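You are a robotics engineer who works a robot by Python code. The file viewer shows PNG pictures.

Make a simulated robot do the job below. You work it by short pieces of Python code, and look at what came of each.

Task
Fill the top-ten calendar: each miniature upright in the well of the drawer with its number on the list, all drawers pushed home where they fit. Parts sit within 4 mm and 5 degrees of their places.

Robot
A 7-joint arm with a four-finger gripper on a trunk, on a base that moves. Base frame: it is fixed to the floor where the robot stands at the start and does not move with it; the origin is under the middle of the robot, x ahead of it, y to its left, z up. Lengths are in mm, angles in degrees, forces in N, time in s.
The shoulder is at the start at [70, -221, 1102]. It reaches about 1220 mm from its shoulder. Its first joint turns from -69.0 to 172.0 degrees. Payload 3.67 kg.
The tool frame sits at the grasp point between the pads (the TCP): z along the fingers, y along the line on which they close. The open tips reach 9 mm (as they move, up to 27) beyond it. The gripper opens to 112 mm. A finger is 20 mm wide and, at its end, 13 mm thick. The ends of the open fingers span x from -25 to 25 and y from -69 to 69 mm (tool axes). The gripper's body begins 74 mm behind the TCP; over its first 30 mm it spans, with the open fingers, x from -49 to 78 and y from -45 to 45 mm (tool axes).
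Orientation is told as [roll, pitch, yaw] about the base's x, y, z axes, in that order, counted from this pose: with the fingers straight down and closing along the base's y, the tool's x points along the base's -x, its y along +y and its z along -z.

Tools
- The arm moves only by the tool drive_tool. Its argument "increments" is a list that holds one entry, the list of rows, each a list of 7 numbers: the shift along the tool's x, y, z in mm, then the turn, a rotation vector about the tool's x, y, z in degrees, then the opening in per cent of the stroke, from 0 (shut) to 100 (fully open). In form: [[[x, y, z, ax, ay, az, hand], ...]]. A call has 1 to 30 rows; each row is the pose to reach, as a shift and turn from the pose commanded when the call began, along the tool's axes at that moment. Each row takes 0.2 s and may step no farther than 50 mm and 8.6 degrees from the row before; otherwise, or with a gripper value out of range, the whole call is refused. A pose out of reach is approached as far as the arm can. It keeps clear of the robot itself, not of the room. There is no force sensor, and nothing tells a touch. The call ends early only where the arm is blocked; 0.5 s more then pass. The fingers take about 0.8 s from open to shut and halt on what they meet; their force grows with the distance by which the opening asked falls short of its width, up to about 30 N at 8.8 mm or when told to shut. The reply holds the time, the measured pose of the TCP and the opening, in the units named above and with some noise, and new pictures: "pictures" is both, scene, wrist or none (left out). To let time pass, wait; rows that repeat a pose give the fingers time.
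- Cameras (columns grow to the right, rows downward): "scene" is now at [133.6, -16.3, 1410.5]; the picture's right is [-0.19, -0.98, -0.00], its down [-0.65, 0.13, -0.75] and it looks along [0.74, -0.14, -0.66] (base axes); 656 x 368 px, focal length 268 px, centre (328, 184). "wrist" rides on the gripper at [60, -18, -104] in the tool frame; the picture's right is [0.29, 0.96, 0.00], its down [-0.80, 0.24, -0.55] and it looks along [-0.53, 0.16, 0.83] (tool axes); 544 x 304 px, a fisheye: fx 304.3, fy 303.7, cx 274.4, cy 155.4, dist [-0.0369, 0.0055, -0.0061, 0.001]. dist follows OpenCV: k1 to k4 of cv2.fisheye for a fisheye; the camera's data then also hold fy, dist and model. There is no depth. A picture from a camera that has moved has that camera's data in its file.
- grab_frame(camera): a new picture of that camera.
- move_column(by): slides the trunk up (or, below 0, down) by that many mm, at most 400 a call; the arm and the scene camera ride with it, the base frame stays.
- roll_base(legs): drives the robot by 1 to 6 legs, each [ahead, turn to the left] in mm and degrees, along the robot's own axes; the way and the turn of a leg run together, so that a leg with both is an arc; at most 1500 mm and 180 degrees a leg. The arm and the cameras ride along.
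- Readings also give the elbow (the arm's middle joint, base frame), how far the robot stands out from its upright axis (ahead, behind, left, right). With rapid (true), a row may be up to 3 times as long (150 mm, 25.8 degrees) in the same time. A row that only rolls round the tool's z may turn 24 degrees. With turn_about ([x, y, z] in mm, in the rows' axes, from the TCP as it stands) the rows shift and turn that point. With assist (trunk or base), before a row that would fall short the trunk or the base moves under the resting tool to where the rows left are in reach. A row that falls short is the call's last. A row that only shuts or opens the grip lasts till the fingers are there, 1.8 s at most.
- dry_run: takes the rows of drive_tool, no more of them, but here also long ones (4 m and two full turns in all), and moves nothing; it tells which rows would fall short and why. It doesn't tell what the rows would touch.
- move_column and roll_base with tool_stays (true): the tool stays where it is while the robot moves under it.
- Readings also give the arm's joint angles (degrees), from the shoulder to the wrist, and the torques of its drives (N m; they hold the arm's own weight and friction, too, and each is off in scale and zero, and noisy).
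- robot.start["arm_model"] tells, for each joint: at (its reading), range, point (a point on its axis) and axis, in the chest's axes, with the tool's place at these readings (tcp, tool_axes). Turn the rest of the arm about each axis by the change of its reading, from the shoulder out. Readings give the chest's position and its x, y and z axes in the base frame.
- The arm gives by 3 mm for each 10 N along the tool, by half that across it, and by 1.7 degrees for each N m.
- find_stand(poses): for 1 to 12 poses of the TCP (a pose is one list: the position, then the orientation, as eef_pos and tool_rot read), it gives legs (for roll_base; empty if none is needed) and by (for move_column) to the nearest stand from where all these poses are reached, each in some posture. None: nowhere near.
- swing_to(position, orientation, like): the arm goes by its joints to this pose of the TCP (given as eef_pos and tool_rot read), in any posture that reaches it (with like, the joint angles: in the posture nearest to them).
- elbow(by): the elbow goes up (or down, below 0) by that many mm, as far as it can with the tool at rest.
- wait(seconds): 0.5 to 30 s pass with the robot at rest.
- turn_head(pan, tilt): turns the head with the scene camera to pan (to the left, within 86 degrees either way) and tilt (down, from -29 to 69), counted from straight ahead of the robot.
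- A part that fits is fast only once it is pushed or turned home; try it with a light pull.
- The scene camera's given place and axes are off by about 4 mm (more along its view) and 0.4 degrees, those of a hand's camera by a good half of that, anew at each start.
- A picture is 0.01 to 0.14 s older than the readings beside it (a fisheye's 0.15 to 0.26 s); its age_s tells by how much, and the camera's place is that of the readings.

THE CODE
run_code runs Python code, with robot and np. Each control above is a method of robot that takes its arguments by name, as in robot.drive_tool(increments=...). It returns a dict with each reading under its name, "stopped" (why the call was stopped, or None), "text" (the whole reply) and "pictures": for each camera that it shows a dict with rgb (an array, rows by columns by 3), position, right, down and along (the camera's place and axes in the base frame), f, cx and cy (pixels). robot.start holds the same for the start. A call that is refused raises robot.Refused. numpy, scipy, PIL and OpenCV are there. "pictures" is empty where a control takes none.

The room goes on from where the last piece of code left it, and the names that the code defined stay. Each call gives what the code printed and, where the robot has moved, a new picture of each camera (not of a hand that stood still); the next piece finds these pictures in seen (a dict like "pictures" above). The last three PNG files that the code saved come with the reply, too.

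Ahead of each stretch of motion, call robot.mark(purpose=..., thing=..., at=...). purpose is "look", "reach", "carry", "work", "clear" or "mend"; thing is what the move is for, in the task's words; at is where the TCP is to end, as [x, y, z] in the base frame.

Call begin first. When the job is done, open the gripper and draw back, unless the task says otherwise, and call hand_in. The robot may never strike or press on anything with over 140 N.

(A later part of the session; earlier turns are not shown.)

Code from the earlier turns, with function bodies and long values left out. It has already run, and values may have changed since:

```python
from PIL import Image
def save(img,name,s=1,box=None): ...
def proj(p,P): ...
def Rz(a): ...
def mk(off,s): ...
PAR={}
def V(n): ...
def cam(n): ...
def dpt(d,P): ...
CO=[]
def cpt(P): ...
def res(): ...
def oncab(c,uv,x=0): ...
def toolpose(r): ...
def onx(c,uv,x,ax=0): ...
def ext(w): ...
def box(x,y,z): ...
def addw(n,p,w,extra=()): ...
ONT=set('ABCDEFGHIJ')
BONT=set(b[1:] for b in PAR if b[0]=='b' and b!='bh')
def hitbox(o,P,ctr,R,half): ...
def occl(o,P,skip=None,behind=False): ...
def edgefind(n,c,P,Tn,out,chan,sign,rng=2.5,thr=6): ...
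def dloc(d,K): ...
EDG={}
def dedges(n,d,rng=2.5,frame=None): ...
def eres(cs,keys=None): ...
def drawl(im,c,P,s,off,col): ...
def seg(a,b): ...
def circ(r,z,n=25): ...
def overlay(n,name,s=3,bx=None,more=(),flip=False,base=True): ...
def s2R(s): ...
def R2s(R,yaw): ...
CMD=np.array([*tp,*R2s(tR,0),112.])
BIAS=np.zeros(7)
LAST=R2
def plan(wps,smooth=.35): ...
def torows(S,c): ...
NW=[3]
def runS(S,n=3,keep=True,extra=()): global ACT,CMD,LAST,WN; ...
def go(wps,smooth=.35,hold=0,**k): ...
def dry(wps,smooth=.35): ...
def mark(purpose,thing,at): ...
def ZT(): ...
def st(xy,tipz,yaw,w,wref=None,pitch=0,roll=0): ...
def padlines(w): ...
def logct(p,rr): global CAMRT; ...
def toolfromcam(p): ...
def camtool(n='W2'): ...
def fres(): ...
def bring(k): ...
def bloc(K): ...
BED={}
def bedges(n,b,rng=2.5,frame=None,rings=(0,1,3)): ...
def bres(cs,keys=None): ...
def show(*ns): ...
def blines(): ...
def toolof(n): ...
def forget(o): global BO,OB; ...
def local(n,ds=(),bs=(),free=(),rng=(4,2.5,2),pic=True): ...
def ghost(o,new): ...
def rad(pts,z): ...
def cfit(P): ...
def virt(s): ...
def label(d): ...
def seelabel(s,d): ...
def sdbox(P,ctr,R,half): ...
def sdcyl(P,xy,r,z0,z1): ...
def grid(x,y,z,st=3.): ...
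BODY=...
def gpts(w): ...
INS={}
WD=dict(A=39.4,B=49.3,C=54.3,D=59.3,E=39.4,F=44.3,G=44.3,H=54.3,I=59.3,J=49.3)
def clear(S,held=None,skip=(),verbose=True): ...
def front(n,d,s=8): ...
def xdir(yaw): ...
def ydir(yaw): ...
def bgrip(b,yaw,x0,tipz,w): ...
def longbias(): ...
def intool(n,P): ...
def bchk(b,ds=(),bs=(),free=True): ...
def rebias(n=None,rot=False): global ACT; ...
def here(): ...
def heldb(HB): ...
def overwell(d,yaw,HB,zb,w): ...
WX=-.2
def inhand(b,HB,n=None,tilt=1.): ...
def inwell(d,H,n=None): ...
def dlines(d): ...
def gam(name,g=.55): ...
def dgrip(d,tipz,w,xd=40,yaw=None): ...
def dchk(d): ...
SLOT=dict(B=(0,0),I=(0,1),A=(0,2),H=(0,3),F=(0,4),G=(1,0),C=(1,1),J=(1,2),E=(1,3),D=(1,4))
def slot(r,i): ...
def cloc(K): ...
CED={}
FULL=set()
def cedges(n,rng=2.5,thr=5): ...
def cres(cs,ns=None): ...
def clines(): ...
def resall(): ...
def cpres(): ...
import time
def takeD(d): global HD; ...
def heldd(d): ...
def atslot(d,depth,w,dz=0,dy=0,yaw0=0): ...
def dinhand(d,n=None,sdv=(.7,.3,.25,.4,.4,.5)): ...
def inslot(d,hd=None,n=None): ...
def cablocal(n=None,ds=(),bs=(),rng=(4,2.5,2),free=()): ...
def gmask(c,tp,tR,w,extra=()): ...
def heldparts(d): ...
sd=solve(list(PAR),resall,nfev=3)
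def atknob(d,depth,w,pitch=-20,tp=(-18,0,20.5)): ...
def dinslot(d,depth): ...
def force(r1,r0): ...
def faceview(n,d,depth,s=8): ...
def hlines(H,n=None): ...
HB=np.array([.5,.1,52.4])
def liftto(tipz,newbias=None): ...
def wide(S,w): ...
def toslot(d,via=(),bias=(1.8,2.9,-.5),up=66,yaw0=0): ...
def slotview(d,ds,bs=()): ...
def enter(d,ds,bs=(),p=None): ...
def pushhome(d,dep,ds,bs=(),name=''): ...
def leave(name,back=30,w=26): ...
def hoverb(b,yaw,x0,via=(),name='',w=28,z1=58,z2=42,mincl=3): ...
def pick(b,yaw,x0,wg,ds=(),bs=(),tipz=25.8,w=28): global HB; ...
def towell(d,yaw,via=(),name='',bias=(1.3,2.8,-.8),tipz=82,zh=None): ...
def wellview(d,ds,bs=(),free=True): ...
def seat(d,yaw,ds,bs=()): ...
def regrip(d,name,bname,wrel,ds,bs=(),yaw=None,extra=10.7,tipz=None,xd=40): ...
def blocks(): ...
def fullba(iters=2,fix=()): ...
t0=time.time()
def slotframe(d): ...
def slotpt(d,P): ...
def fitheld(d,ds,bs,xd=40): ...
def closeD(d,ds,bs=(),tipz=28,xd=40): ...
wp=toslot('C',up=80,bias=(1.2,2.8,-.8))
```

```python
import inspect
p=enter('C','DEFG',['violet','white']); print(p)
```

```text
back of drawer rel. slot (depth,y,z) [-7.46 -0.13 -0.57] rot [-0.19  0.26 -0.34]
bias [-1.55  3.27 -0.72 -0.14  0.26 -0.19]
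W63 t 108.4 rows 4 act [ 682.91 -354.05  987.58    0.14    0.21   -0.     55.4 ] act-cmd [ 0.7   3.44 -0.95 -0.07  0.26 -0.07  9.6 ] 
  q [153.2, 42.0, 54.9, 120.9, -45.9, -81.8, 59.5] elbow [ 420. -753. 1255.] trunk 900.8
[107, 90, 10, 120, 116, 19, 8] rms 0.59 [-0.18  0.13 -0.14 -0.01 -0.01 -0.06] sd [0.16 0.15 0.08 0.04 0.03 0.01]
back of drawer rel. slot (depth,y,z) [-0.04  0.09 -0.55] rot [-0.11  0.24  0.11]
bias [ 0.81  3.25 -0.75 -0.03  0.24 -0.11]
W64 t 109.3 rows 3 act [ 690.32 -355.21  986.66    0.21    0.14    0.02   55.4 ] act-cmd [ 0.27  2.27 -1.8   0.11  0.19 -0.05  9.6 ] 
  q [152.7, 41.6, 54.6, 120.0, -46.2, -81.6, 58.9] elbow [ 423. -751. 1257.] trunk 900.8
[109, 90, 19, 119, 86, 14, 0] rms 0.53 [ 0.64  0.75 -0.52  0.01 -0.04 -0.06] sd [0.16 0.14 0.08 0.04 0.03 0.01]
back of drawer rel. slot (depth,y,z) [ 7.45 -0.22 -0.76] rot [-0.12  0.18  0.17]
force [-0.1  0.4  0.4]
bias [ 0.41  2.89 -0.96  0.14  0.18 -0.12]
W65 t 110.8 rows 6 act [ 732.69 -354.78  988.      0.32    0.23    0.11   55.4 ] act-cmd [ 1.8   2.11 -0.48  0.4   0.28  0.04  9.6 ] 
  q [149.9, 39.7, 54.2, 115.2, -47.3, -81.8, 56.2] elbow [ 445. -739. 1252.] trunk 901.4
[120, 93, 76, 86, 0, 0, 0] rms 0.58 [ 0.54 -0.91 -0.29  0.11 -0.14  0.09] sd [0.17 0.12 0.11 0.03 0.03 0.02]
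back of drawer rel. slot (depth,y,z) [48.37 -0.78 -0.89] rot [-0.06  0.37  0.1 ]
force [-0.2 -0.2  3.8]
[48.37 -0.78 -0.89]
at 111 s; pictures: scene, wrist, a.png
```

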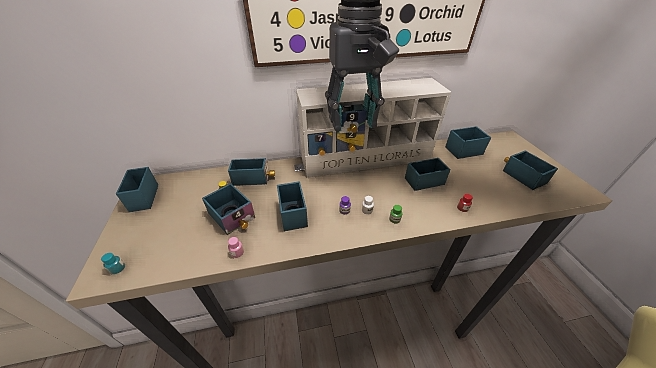

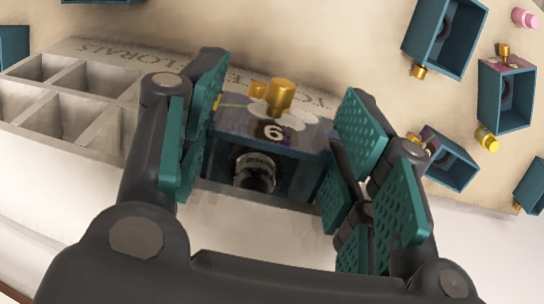

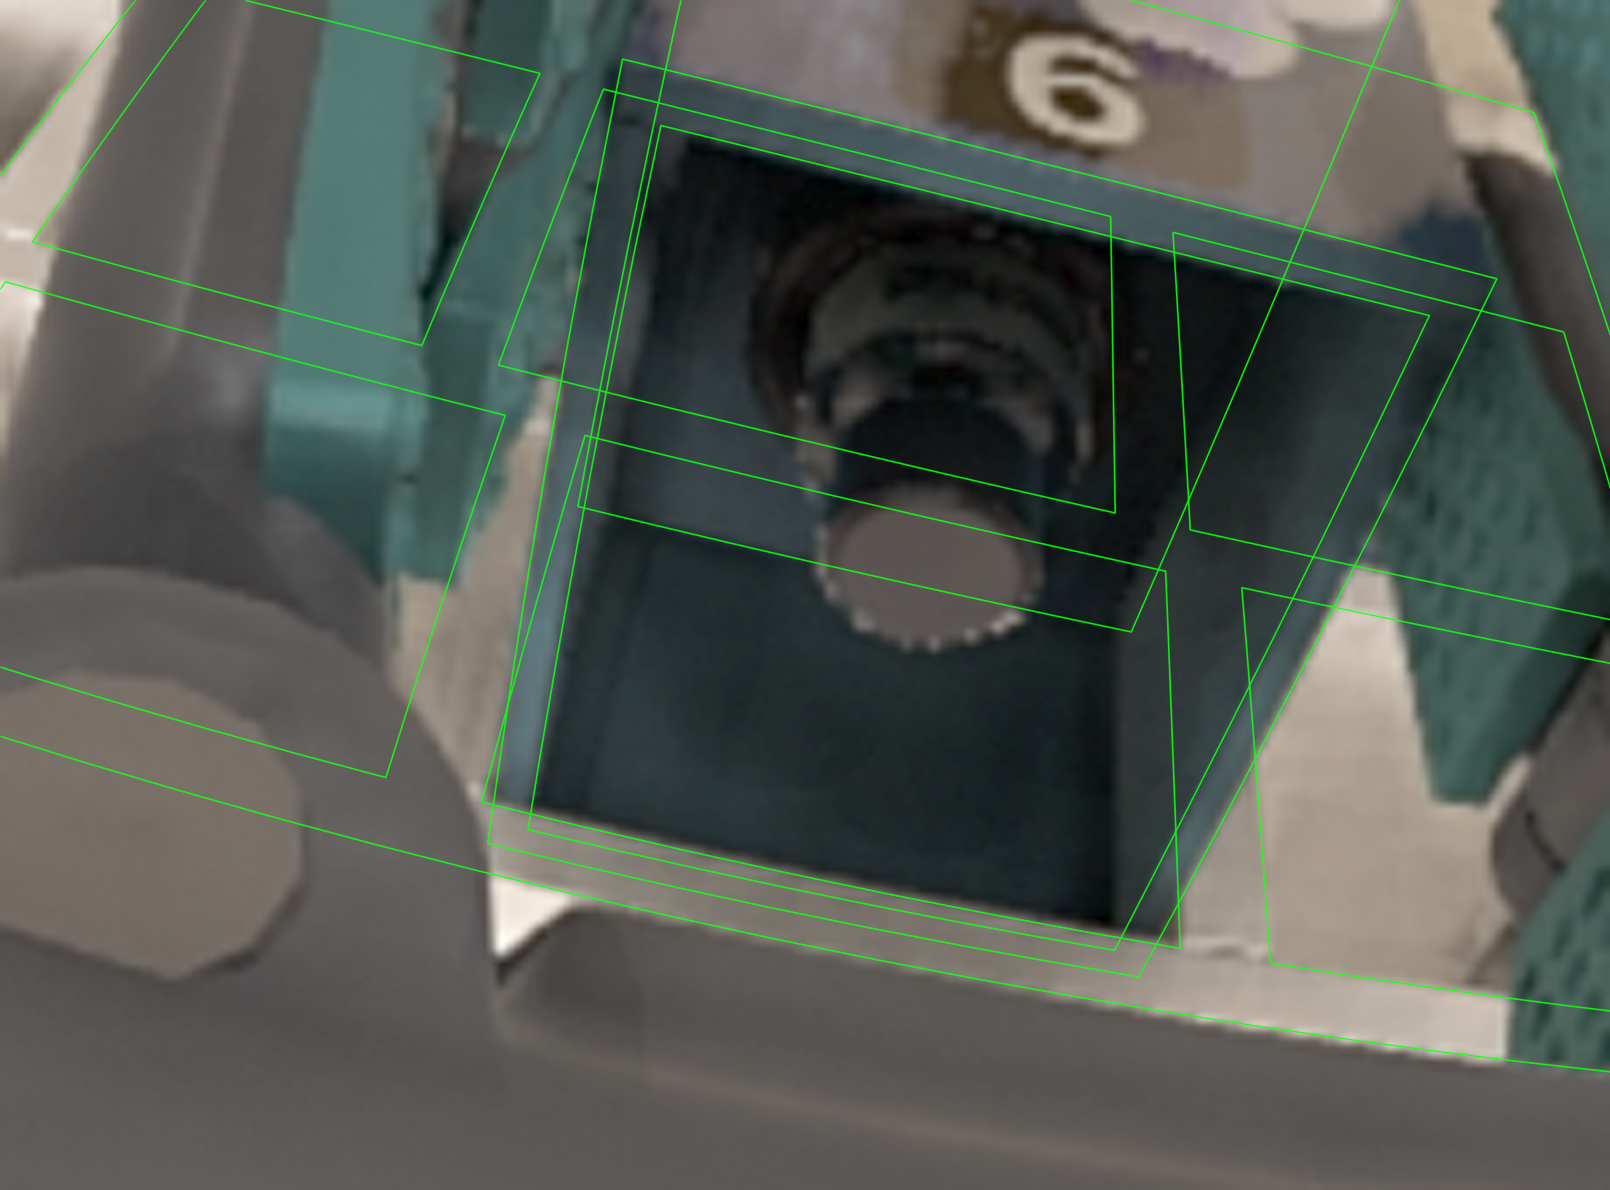

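```python
pushhome('C',p[0]+.2,'DEFG',name='9')
```

```text
bias [ 0.65  2.02 -0.86  0.25  0.37 -0.06]
W66 t 111.4 rows 1 act [ 732.79 -353.74  987.43    0.2     0.08    0.05   61.8 ] act-cmd [ 1.9   3.16 -1.05  0.13  0.13 -0.02 -0.5 ] 
  q [150.0, 39.7, 54.2, 115.3, -47.3, -81.7, 56.3] elbow [ 445. -739. 1252.] trunk 901.4
clearance {'cab': (7.2, 0)}
clearance {'cab': (2.9, 0)}
W67 t 113.3 rows 6 act [ 697.99 -351.94  967.16    0.16  -20.14    0.16   25.2 ] act-cmd [ 0.64  4.28 -1.29 -0.06 -0.14  0.16  0.2 ] 
  q [155.6, 44.8, 54.4, 130.4, -65.7, -70.3, 70.0] elbow [ 397. -777. 1249.] trunk 901.8
[170, 56, 102, 107, 0] rms 0.55 [-0.78 -0.33 -0.27  0.01  0.01 -0.08] sd [0.15 0.12 0.07 0.03 0.03 0.01]
knob in tool [-18.3   -1.39  20.17]
knob colour [132.8  100.33  43.81]
bias [ 0.44  3.41 -1.33  0.01 -0.14  0.1 ]
W68 t 115.8 rows 8 act [ 727.11 -353.54  966.64    0.2   -19.64    0.1    12.8 ] act-cmd [-3.17  2.43 -1.8  -0.02  0.36  0.1  10.8 ] 
  q [153.4, 43.4, 53.9, 127.0, -66.2, -69.9, 68.0] elbow [ 414. -765. 1250.] trunk 902.2
[174, 36, 102, 68, 0] rms 0.3 [ 0.03 -0.08 -0.23  0.01 -0.01 -0.06] sd [0.15 0.1  0.08 0.03 0.03 0.02]
press [12.2  1.9  3.5]
W69 t 116.3 rows 2 act [ 727.74 -351.19  965.82    0.28  -20.1     0.26   12.8 ] act-cmd [ 2.75  4.83 -2.62  0.06 -0.1   0.26 10.8 ] 
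  q [153.7, 43.6, 53.8, 127.4, -66.6, -69.6, 68.2] elbow [ 411. -766. 1250.] trunk 902.9
[174, 35, 101, 64, 0] rms 0.36 [-1.47 -0.09 -1.41  0.17 -0.16 -0.07] sd [0.15 0.1  0.08 0.03 0.03 0.02]
pull [-1.6  0.6  2. ]
at 116 s; pictures: scene, wrist, b.png, a.png
```

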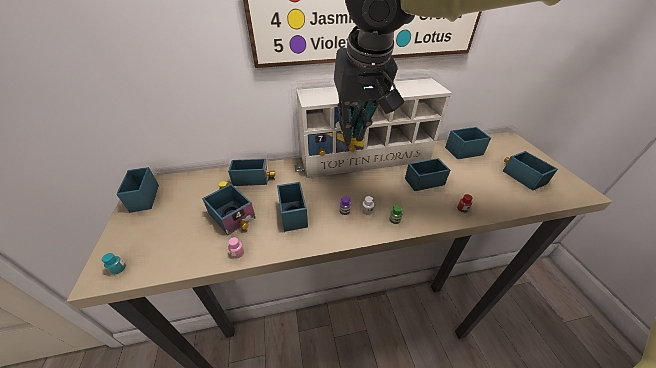

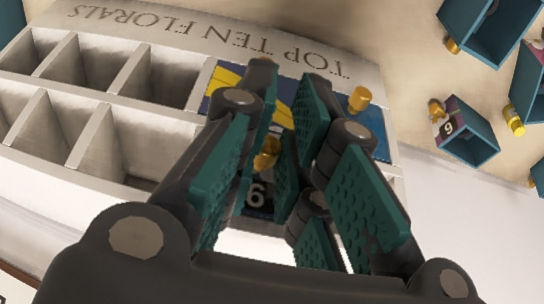

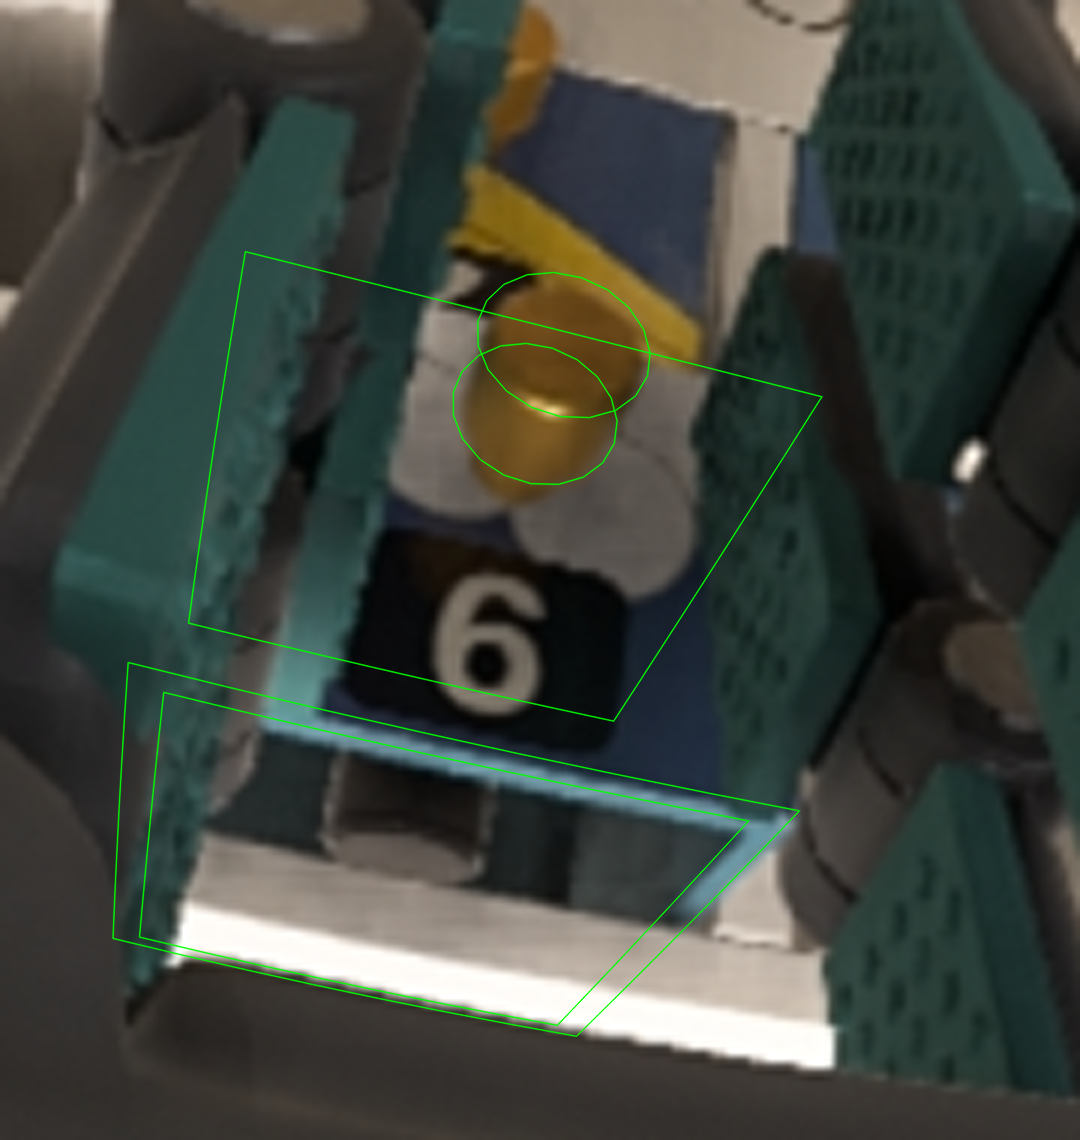

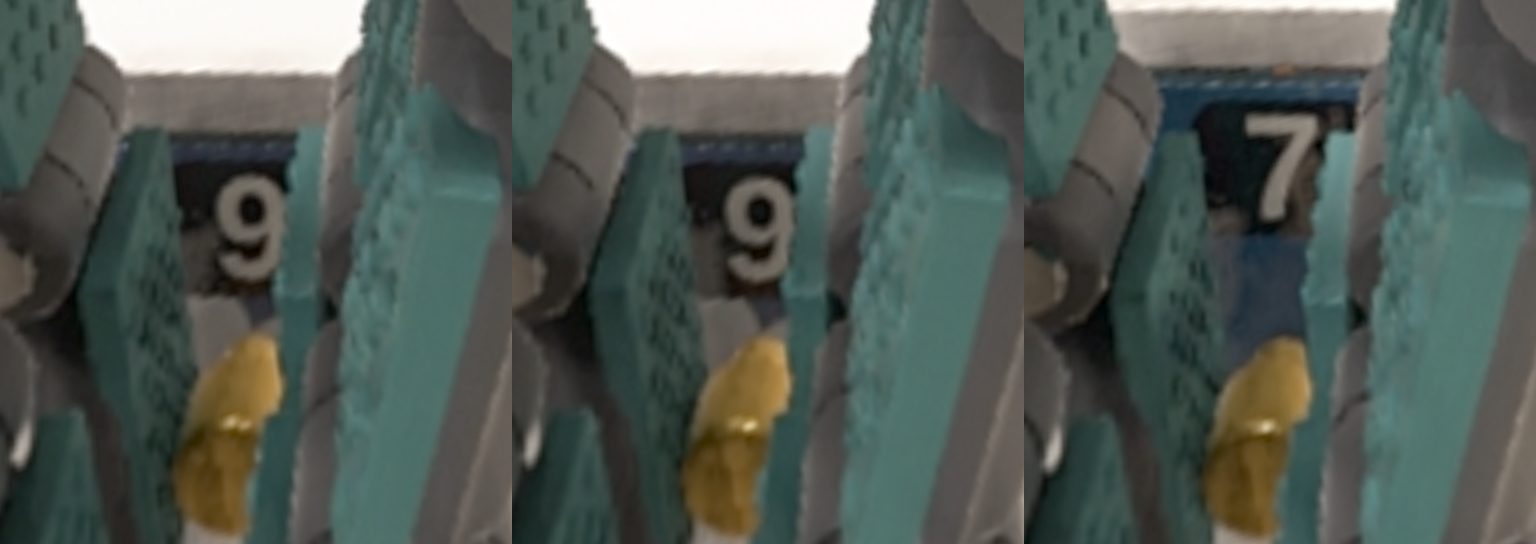

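```python
for d in 'ADEFGHJ': print(d,V('d'+d),V('s'+d),WD[d],SLOT[d])
for b in BONT: print(b,V('b'+b))
print(ONT,BONT,FULL,INS,CMD,BIAS,WX,ZT())
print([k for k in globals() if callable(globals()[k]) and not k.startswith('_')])
```

```text
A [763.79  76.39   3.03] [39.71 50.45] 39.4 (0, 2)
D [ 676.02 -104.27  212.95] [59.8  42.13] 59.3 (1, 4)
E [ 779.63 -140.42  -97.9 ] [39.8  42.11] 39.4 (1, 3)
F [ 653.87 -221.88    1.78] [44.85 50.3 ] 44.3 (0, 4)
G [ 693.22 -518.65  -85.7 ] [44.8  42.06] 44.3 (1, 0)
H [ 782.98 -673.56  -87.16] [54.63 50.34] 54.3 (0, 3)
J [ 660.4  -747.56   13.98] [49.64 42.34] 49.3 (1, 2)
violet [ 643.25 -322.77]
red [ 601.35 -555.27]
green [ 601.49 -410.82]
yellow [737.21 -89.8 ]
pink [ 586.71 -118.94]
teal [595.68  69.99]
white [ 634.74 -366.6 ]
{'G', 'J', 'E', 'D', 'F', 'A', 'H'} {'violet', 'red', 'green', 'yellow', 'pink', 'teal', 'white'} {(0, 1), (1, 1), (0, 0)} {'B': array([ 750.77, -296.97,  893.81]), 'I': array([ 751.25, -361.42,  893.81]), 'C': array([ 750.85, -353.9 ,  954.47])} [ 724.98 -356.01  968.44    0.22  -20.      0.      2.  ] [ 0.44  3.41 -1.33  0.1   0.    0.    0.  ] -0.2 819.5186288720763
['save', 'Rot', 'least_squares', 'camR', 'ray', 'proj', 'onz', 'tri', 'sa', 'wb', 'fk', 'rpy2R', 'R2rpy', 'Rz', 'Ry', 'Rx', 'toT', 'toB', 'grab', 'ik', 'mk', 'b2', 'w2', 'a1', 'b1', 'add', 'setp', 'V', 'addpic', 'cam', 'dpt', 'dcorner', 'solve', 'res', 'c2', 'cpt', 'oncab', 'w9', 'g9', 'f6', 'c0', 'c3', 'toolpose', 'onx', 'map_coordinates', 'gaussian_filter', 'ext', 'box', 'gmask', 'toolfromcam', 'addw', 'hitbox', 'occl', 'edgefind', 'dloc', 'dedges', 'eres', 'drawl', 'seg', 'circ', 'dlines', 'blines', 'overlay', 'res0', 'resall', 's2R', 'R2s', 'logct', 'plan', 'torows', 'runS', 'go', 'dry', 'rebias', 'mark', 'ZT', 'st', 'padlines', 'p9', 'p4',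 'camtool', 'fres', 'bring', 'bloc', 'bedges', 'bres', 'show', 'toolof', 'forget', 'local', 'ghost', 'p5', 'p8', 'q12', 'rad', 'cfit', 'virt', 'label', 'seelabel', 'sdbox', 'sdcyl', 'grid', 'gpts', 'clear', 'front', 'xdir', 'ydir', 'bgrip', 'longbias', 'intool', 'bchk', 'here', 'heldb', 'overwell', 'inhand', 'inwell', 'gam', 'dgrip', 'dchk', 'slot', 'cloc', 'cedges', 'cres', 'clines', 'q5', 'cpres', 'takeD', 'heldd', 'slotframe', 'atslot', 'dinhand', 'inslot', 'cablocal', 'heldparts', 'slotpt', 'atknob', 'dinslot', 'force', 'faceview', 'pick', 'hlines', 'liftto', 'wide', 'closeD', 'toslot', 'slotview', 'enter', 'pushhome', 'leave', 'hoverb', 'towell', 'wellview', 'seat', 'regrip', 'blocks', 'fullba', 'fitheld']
at 116 s; pictures: none, as the robot has not moved
```

```python
print(BODY.min(0),BODY.max(0)); print(gpts(28).min(0),gpts(28).max(0))
```

```text
[ -49.  -50. -270.] [ 80.  50. -74.]
[-27.   -36.5  -31.02] [27.   36.5  26.98]
at 116 s; pictures: none, as the robot has not moved
```

```python
def pick(b,yaw,x0,wg,ds=(),bs=(),tipz=25.8,w=28):
    global HB
    rebias(); g=bgrip(b,yaw,x0,tipz,w); go([(g,45)],smooth=.25)
    k=bedges(WN,b,3); bchk(b,ds=ds,bs=bs); p=intool(WN,[*V('b'+b),ZT()+V('bh')[0]]); k=bedges(WN,b,1.2)
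    overlay(WN,'b.png',3)
    if k<12 or abs(p[0]-x0)>2.5 or abs(p[1])>2.8 or not 16.5<p[2]<22: raise RuntimeError('not as expected %d'%k)
    closeb(b,yaw,x0,wg,ds,bs)
def closeb(b,yaw,x0,wg,ds=(),bs=()):
    global HB
    p=intool(WN,[*V('b'+b),ZT()+V('bh')[0]])
    rebias(); a=here()
    if x0 and abs(p[0]-x0)>.8: a[:2]+=(p[0]-x0)*xdir(yaw)
    a[6]=wg; runS(np.array([a,a])-BIAS)
    if ds or bs: local(WN,ds=ds,bs=bs,rng=(4,2.5,2))
    HB=intool(WN,[*V('b'+b),ZT()]); HB[1]=0; HB[2]=(HB[2]+p[2]+V('bh')[0])/2
    ghost(b,b+'0'+str(NW[0])); BONT.discard(b)
    if x0: HB[:2]=inhand(b,HB)[0][:2]+[0,.15]
    else: HB[:2]=[.3,.2]
    overlay(WN,'a.png',9,(220,30,360,170),more=hlines(HB),base=False); gam('a.png',.6); print('HB',HB)
    if abs(LAST['gripper_width']-(15.9 if x0 else 11.8))>1.2: raise RuntimeError('width')
b=leave('9')
hoverb('teal',93,18,via=[(b,100)],name='Lotus miniature (teal), no. 10')
overlay(WN,'b.png',3)
```

```text
bias [ 1.89  2.75 -1.96  0.02  0.02  0.06]
W70 t 117.0 rows 1 act [ 727.56 -351.03  966.42    0.25  -20.16    0.28   26.  ] act-cmd [ 2.57  4.98 -2.02  0.03 -0.16  0.28  0.  ] 
  q [153.8, 43.6, 53.8, 127.3, -66.5, -69.6, 68.2] elbow [ 411. -767. 1248.] trunk 902.9
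clearance {'cab': (6.4, 0), 'knobC': (4.0, 0), 'teal': (11.3, 16)}
clearance {'teal': (5.5, 0)}
17 rows
every row is in reach
W71 t 120.6 rows 17 act [591.4   89.19 890.22  92.86  -0.13  -0.07  27.3 ] act-cmd [-2.14  3.98  0.33 -0.04 -0.13 -0.07 -0.7 ] 
  q [129.1, -2.1, 83.1, 105.4, -53.2, -73.7, 5.5] elbow [ 632. -379. 1226.] trunk 901.6
at 121 s; pictures: scene, wrist, b.png
```

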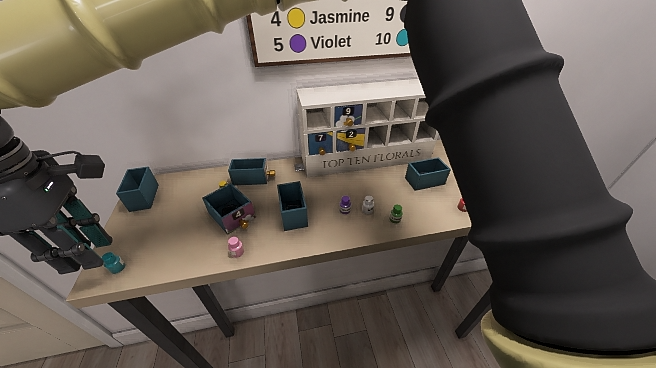

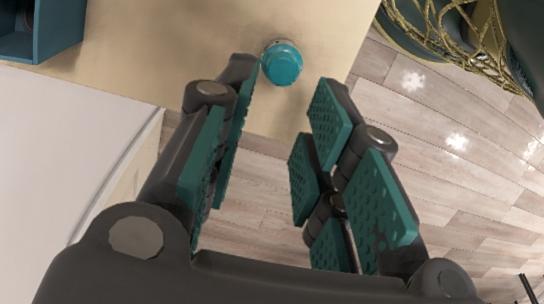

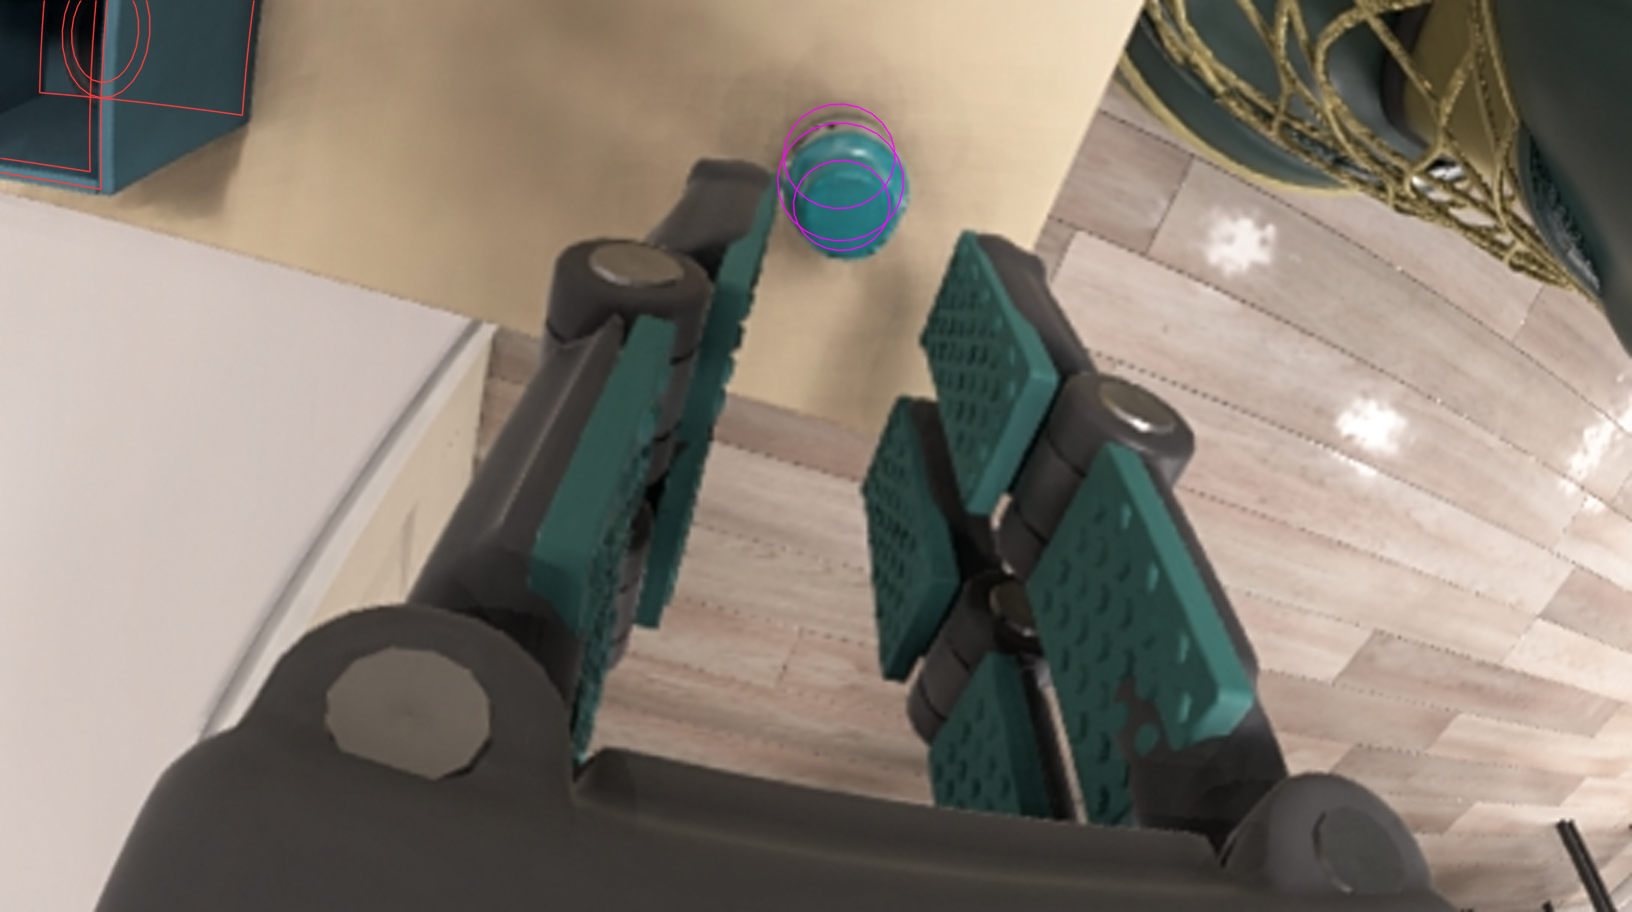

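```python
bchk('teal',ds='A',free=False)
local(WN,ds='A',bs=['teal'],free=['bteal','dA'],rng=(4,2.5,2)); print(V('p'+WN), intool(WN,[*V('bteal'),ZT()+V('bh')[0]]))
overlay(WN,'b.png',5,(0,0,340,120))
```

```text
[[46, 30]] rms 0.68 {'pW71': array([-0.86, -0.85, -2.02,  0.04, -0.1 ,  0.06])}
teal moved [0. 0.] cap top in tool [17.94 -1.71 38.54] tips z 45.44040282255196
[[46, 30]] rms 0.94 {'pW71': array([-0.86, -0.84, -2.01,  0.05, -0.1 ,  0.06]), 'bteal': array([595.68,  69.99]), 'dA': array([763.78,  76.42,   3.01])}
[-0.86 -0.84 -2.01  0.05 -0.1   0.06] [17.95 -1.71 38.54]
at 121 s; pictures: b.png
```

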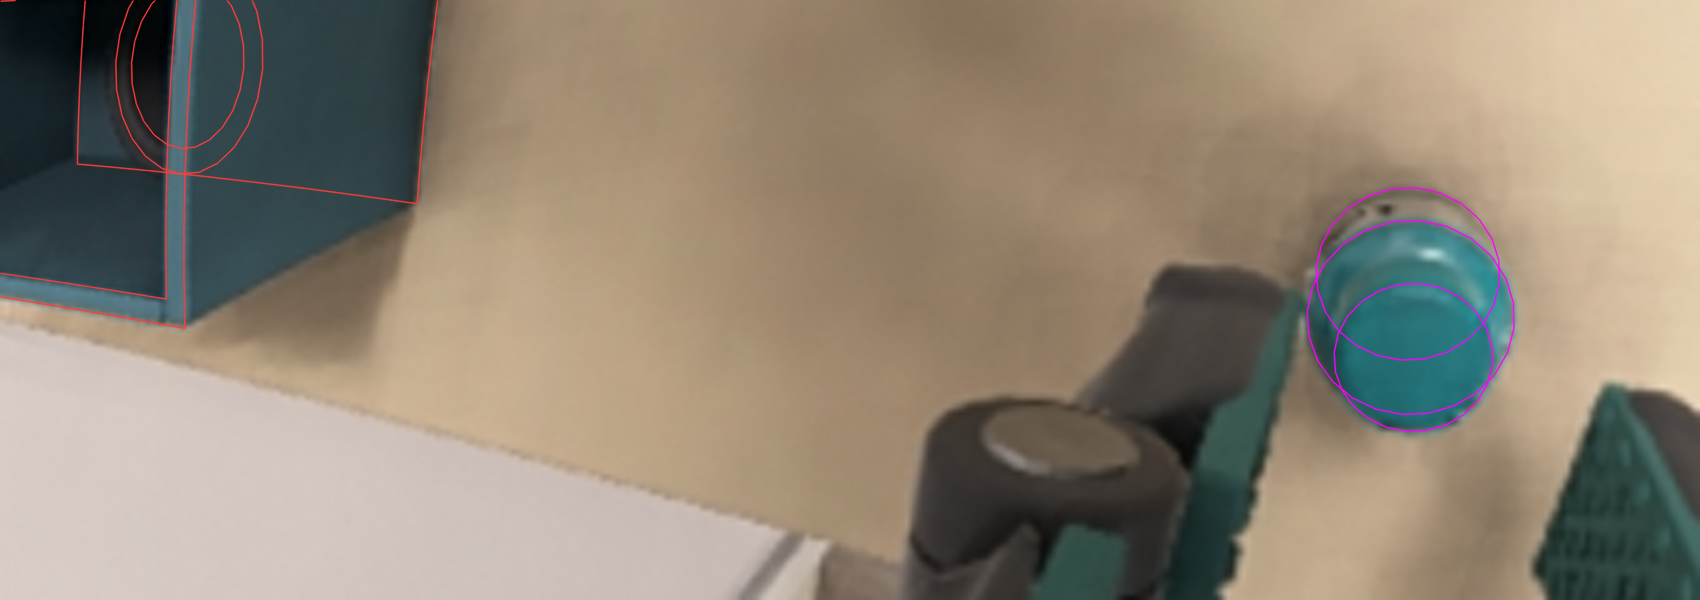

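```python
pick('teal',93,18,7,ds='A')
```

```text
bias [-0.51  2.55  1.48 -0.14 -0.1  -0.13]
W72 t 121.7 rows 4 act [595.49  86.79 870.39  92.83  -0.13  -0.14  27.3 ] act-cmd [ 0.24  1.38  0.14 -0.07 -0.13 -0.14 -0.7 ] 
  q [128.5, -2.4, 81.5, 106.3, -54.2, -71.9, 5.8] elbow [ 635. -374. 1221.] trunk 901.6
[[42, 36]] rms 0.52 {'pW72': array([-0.14,  0.96, -0.29, -0.03,  0.  , -0.02]), 'bteal': array([595.68,  69.99])}
teal moved [ 0. -0.] cap top in tool [17.55  0.62 18.35] tips z 25.271544065687635
bias [ 0.14  2.08  0.95 -0.05 -0.16 -0.14]
W73 t 122.7 rows 2 act [595.    86.85 870.26  92.83  -0.1   -0.13  15.6 ] act-cmd [-0.25  1.44  0.01 -0.07 -0.1  -0.13  8.6 ] 
  q [128.6, -2.4, 81.6, 106.3, -54.2, -71.8, 5.8] elbow [ 635. -374. 1221.] trunk 901.6
[[42]] rms 0.86 {'pW73': array([-0.21, -0.19, -0.36,  0.01, -0.01,  0.01])}
in hand 14 grip xy, tilt [16.11  0.01  0.01 -2.23] bottom [15.02  0.01 51.25] rms 0.6
HB [15.02  0.16 51.27]
at 123 s; pictures: scene, wrist, b.png, a.png
```

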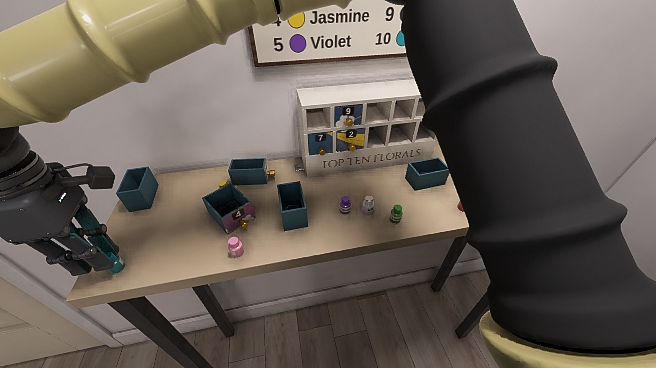

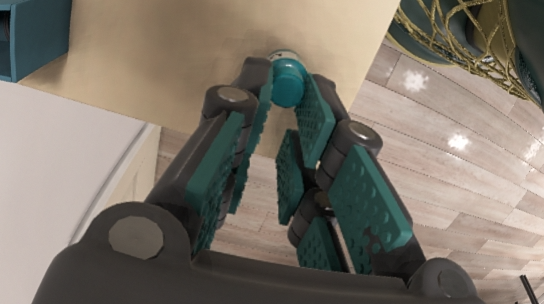

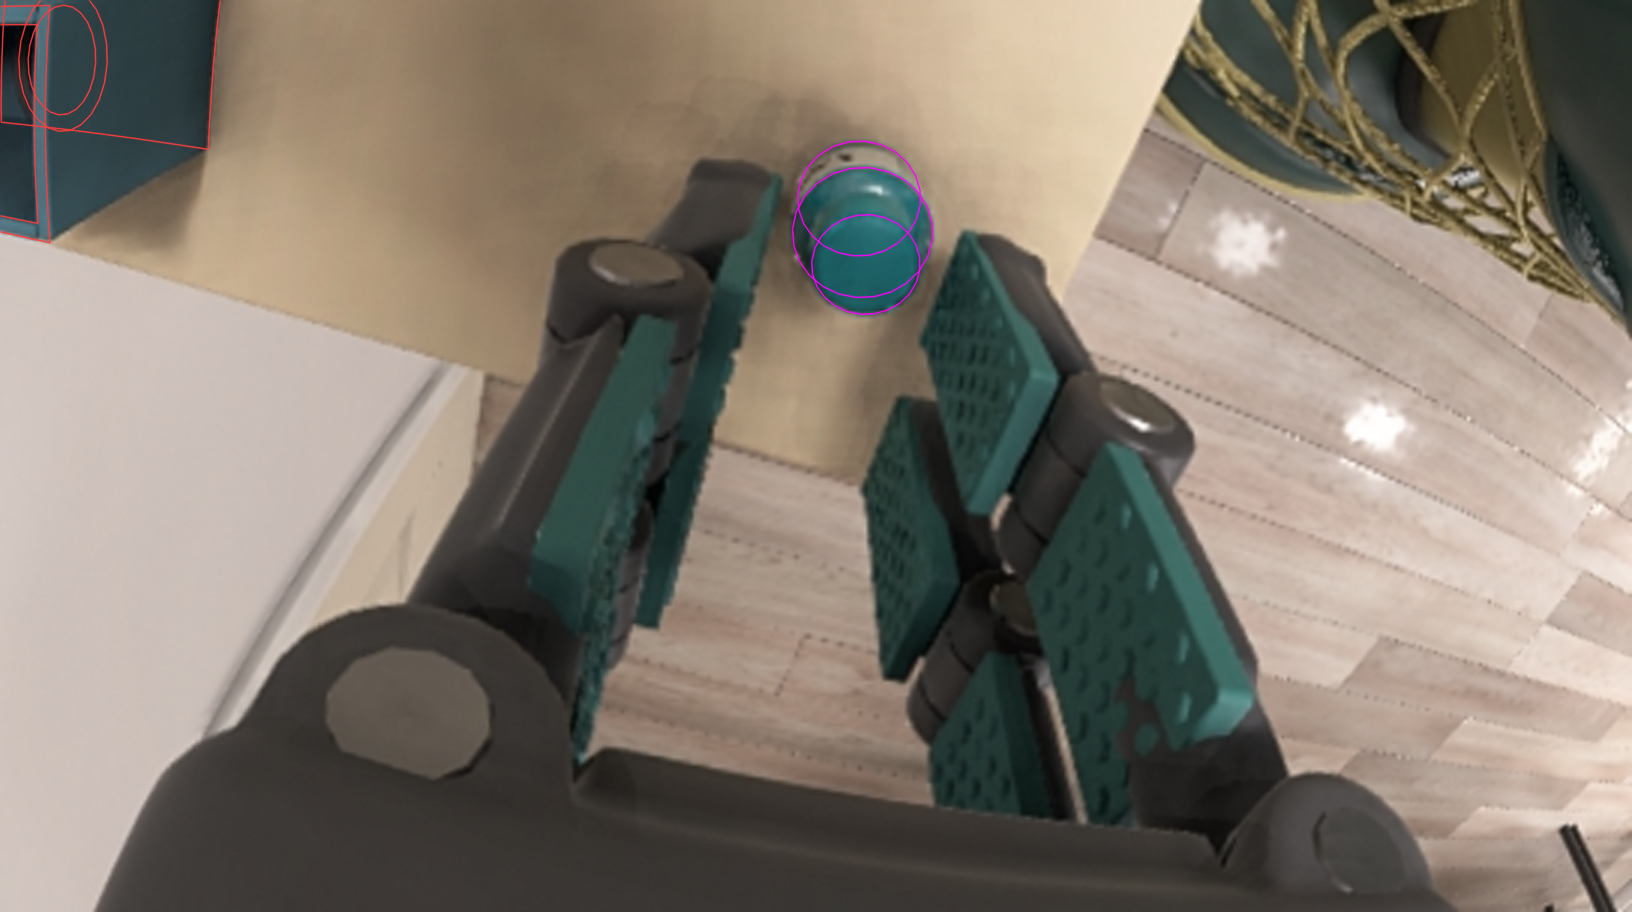

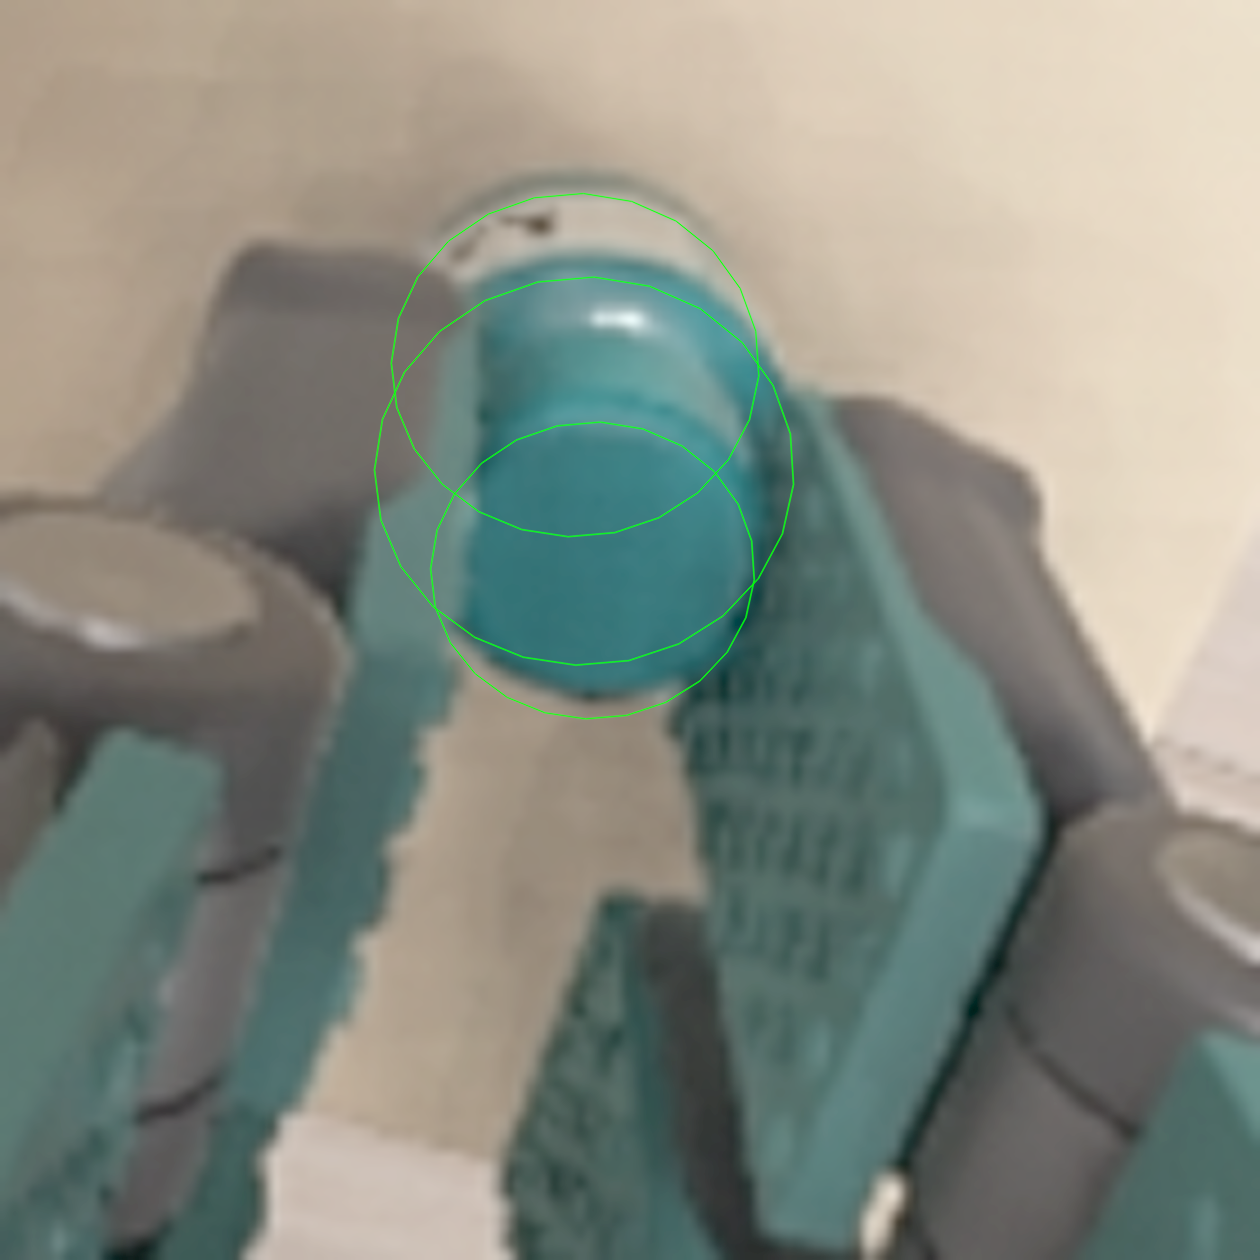

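```python
ims=[]
for n,hb in (('W72',None),('W73',[17.4,.2,51.27]),('W73',[16.5,.2,51.27])):
    if hb is None:
        more=[l+[*V('bteal'),ZT()] for l in blines()]
    else: more=hlines(np.array(hb))
    overlay(n,'t.png',8,(250,35,320,120),more=more,base=False); ims.append(np.array(Image.open('t.png')))
save(np.hstack(ims),'a.png')
```

```text
at 123 s; pictures: t.png, a.png
```

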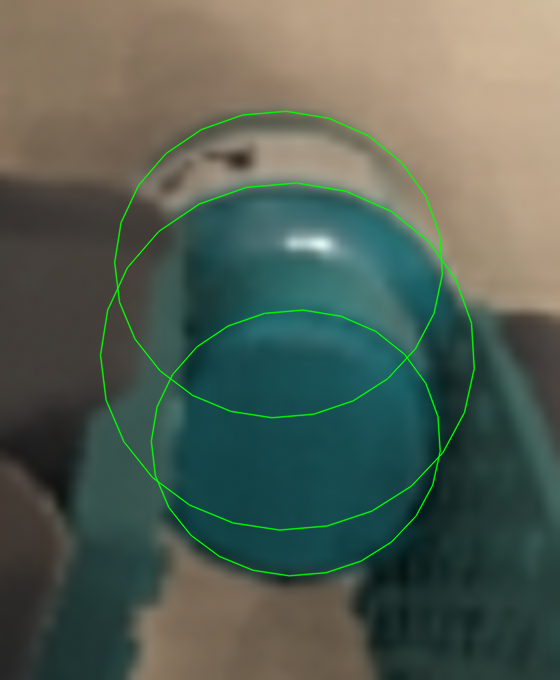

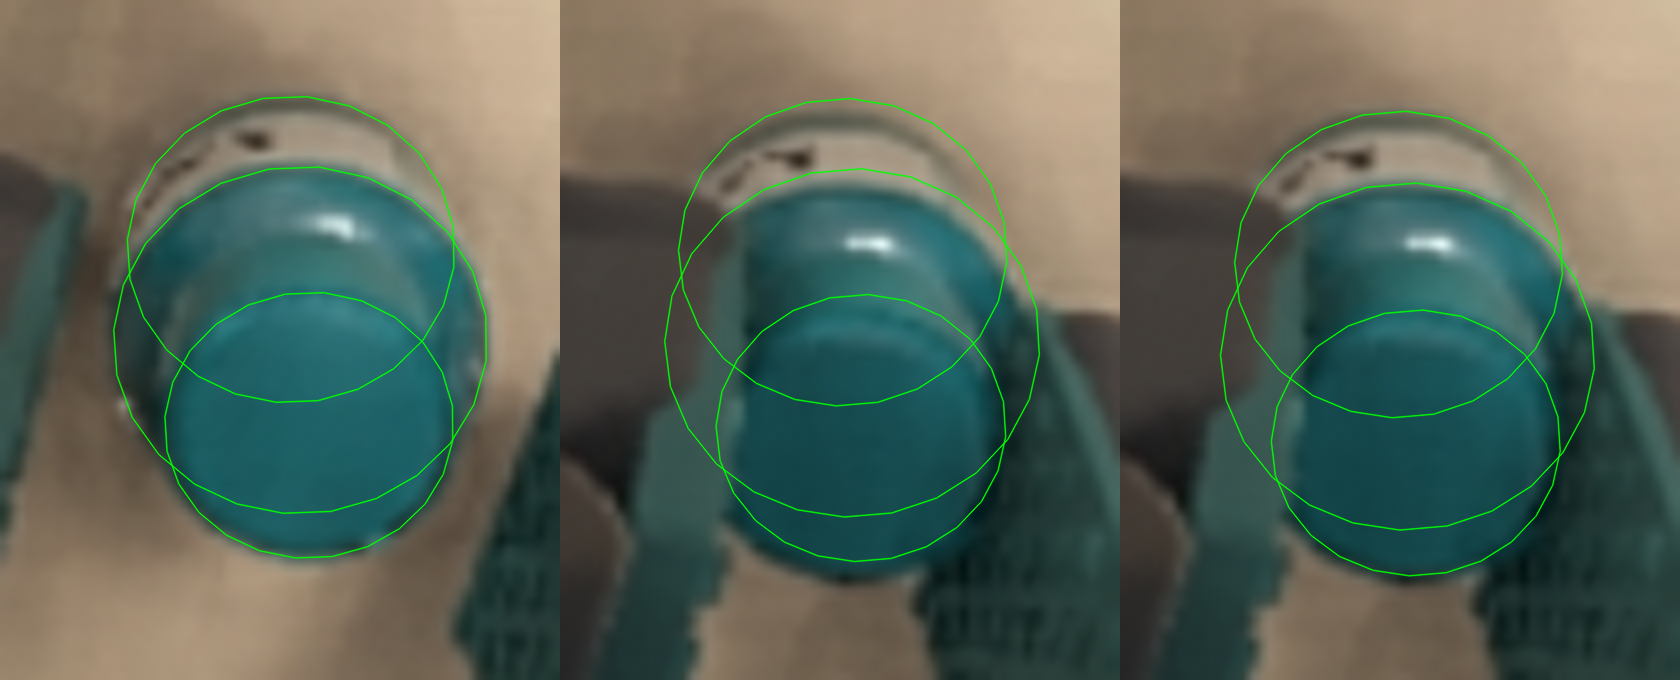

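```python
HB=np.array([16.3,.1,51.27])
inhand.__defaults__=(None,.3)
towell('A',93,name='Lotus miniature (teal) to the well of drawer 10',bias=(.8,1.8,0),tipz=84,zh=28.5)
wellview('A','',free=False); overlay(WN,'b.png',3)
```

```text
bias [ 0.09  1.17  0.19 -0.08 -0.09 -0.13]
clearance {'table': (7.8, 0), 'A': (3.3, 10)}
clearance {'A': (1.6, 0)}
11 rows
every row is in reach
W74 t 125.2 rows 11 act [760.12  94.18 899.31  92.81  -0.15  -0.13  15.6 ] act-cmd [-1.91  3.29  0.02 -0.09 -0.15 -0.13  8.6 ] 
  q [123.2, -2.7, 78.3, 86.9, -55.8, -80.4, -10.8] elbow [ 666. -376. 1180.] trunk 902.0
[[67]] rms 0.49 {'pW74': array([-0.65, -0.53, -0.55,  0.06, -0.01, -0.01])}
bottle bottom rel. well [-1.64  1.08 28.6 ] yaw [89.79 -0.09 -0.17]
at 125 s; pictures: scene, wrist, a.png, b.png
```

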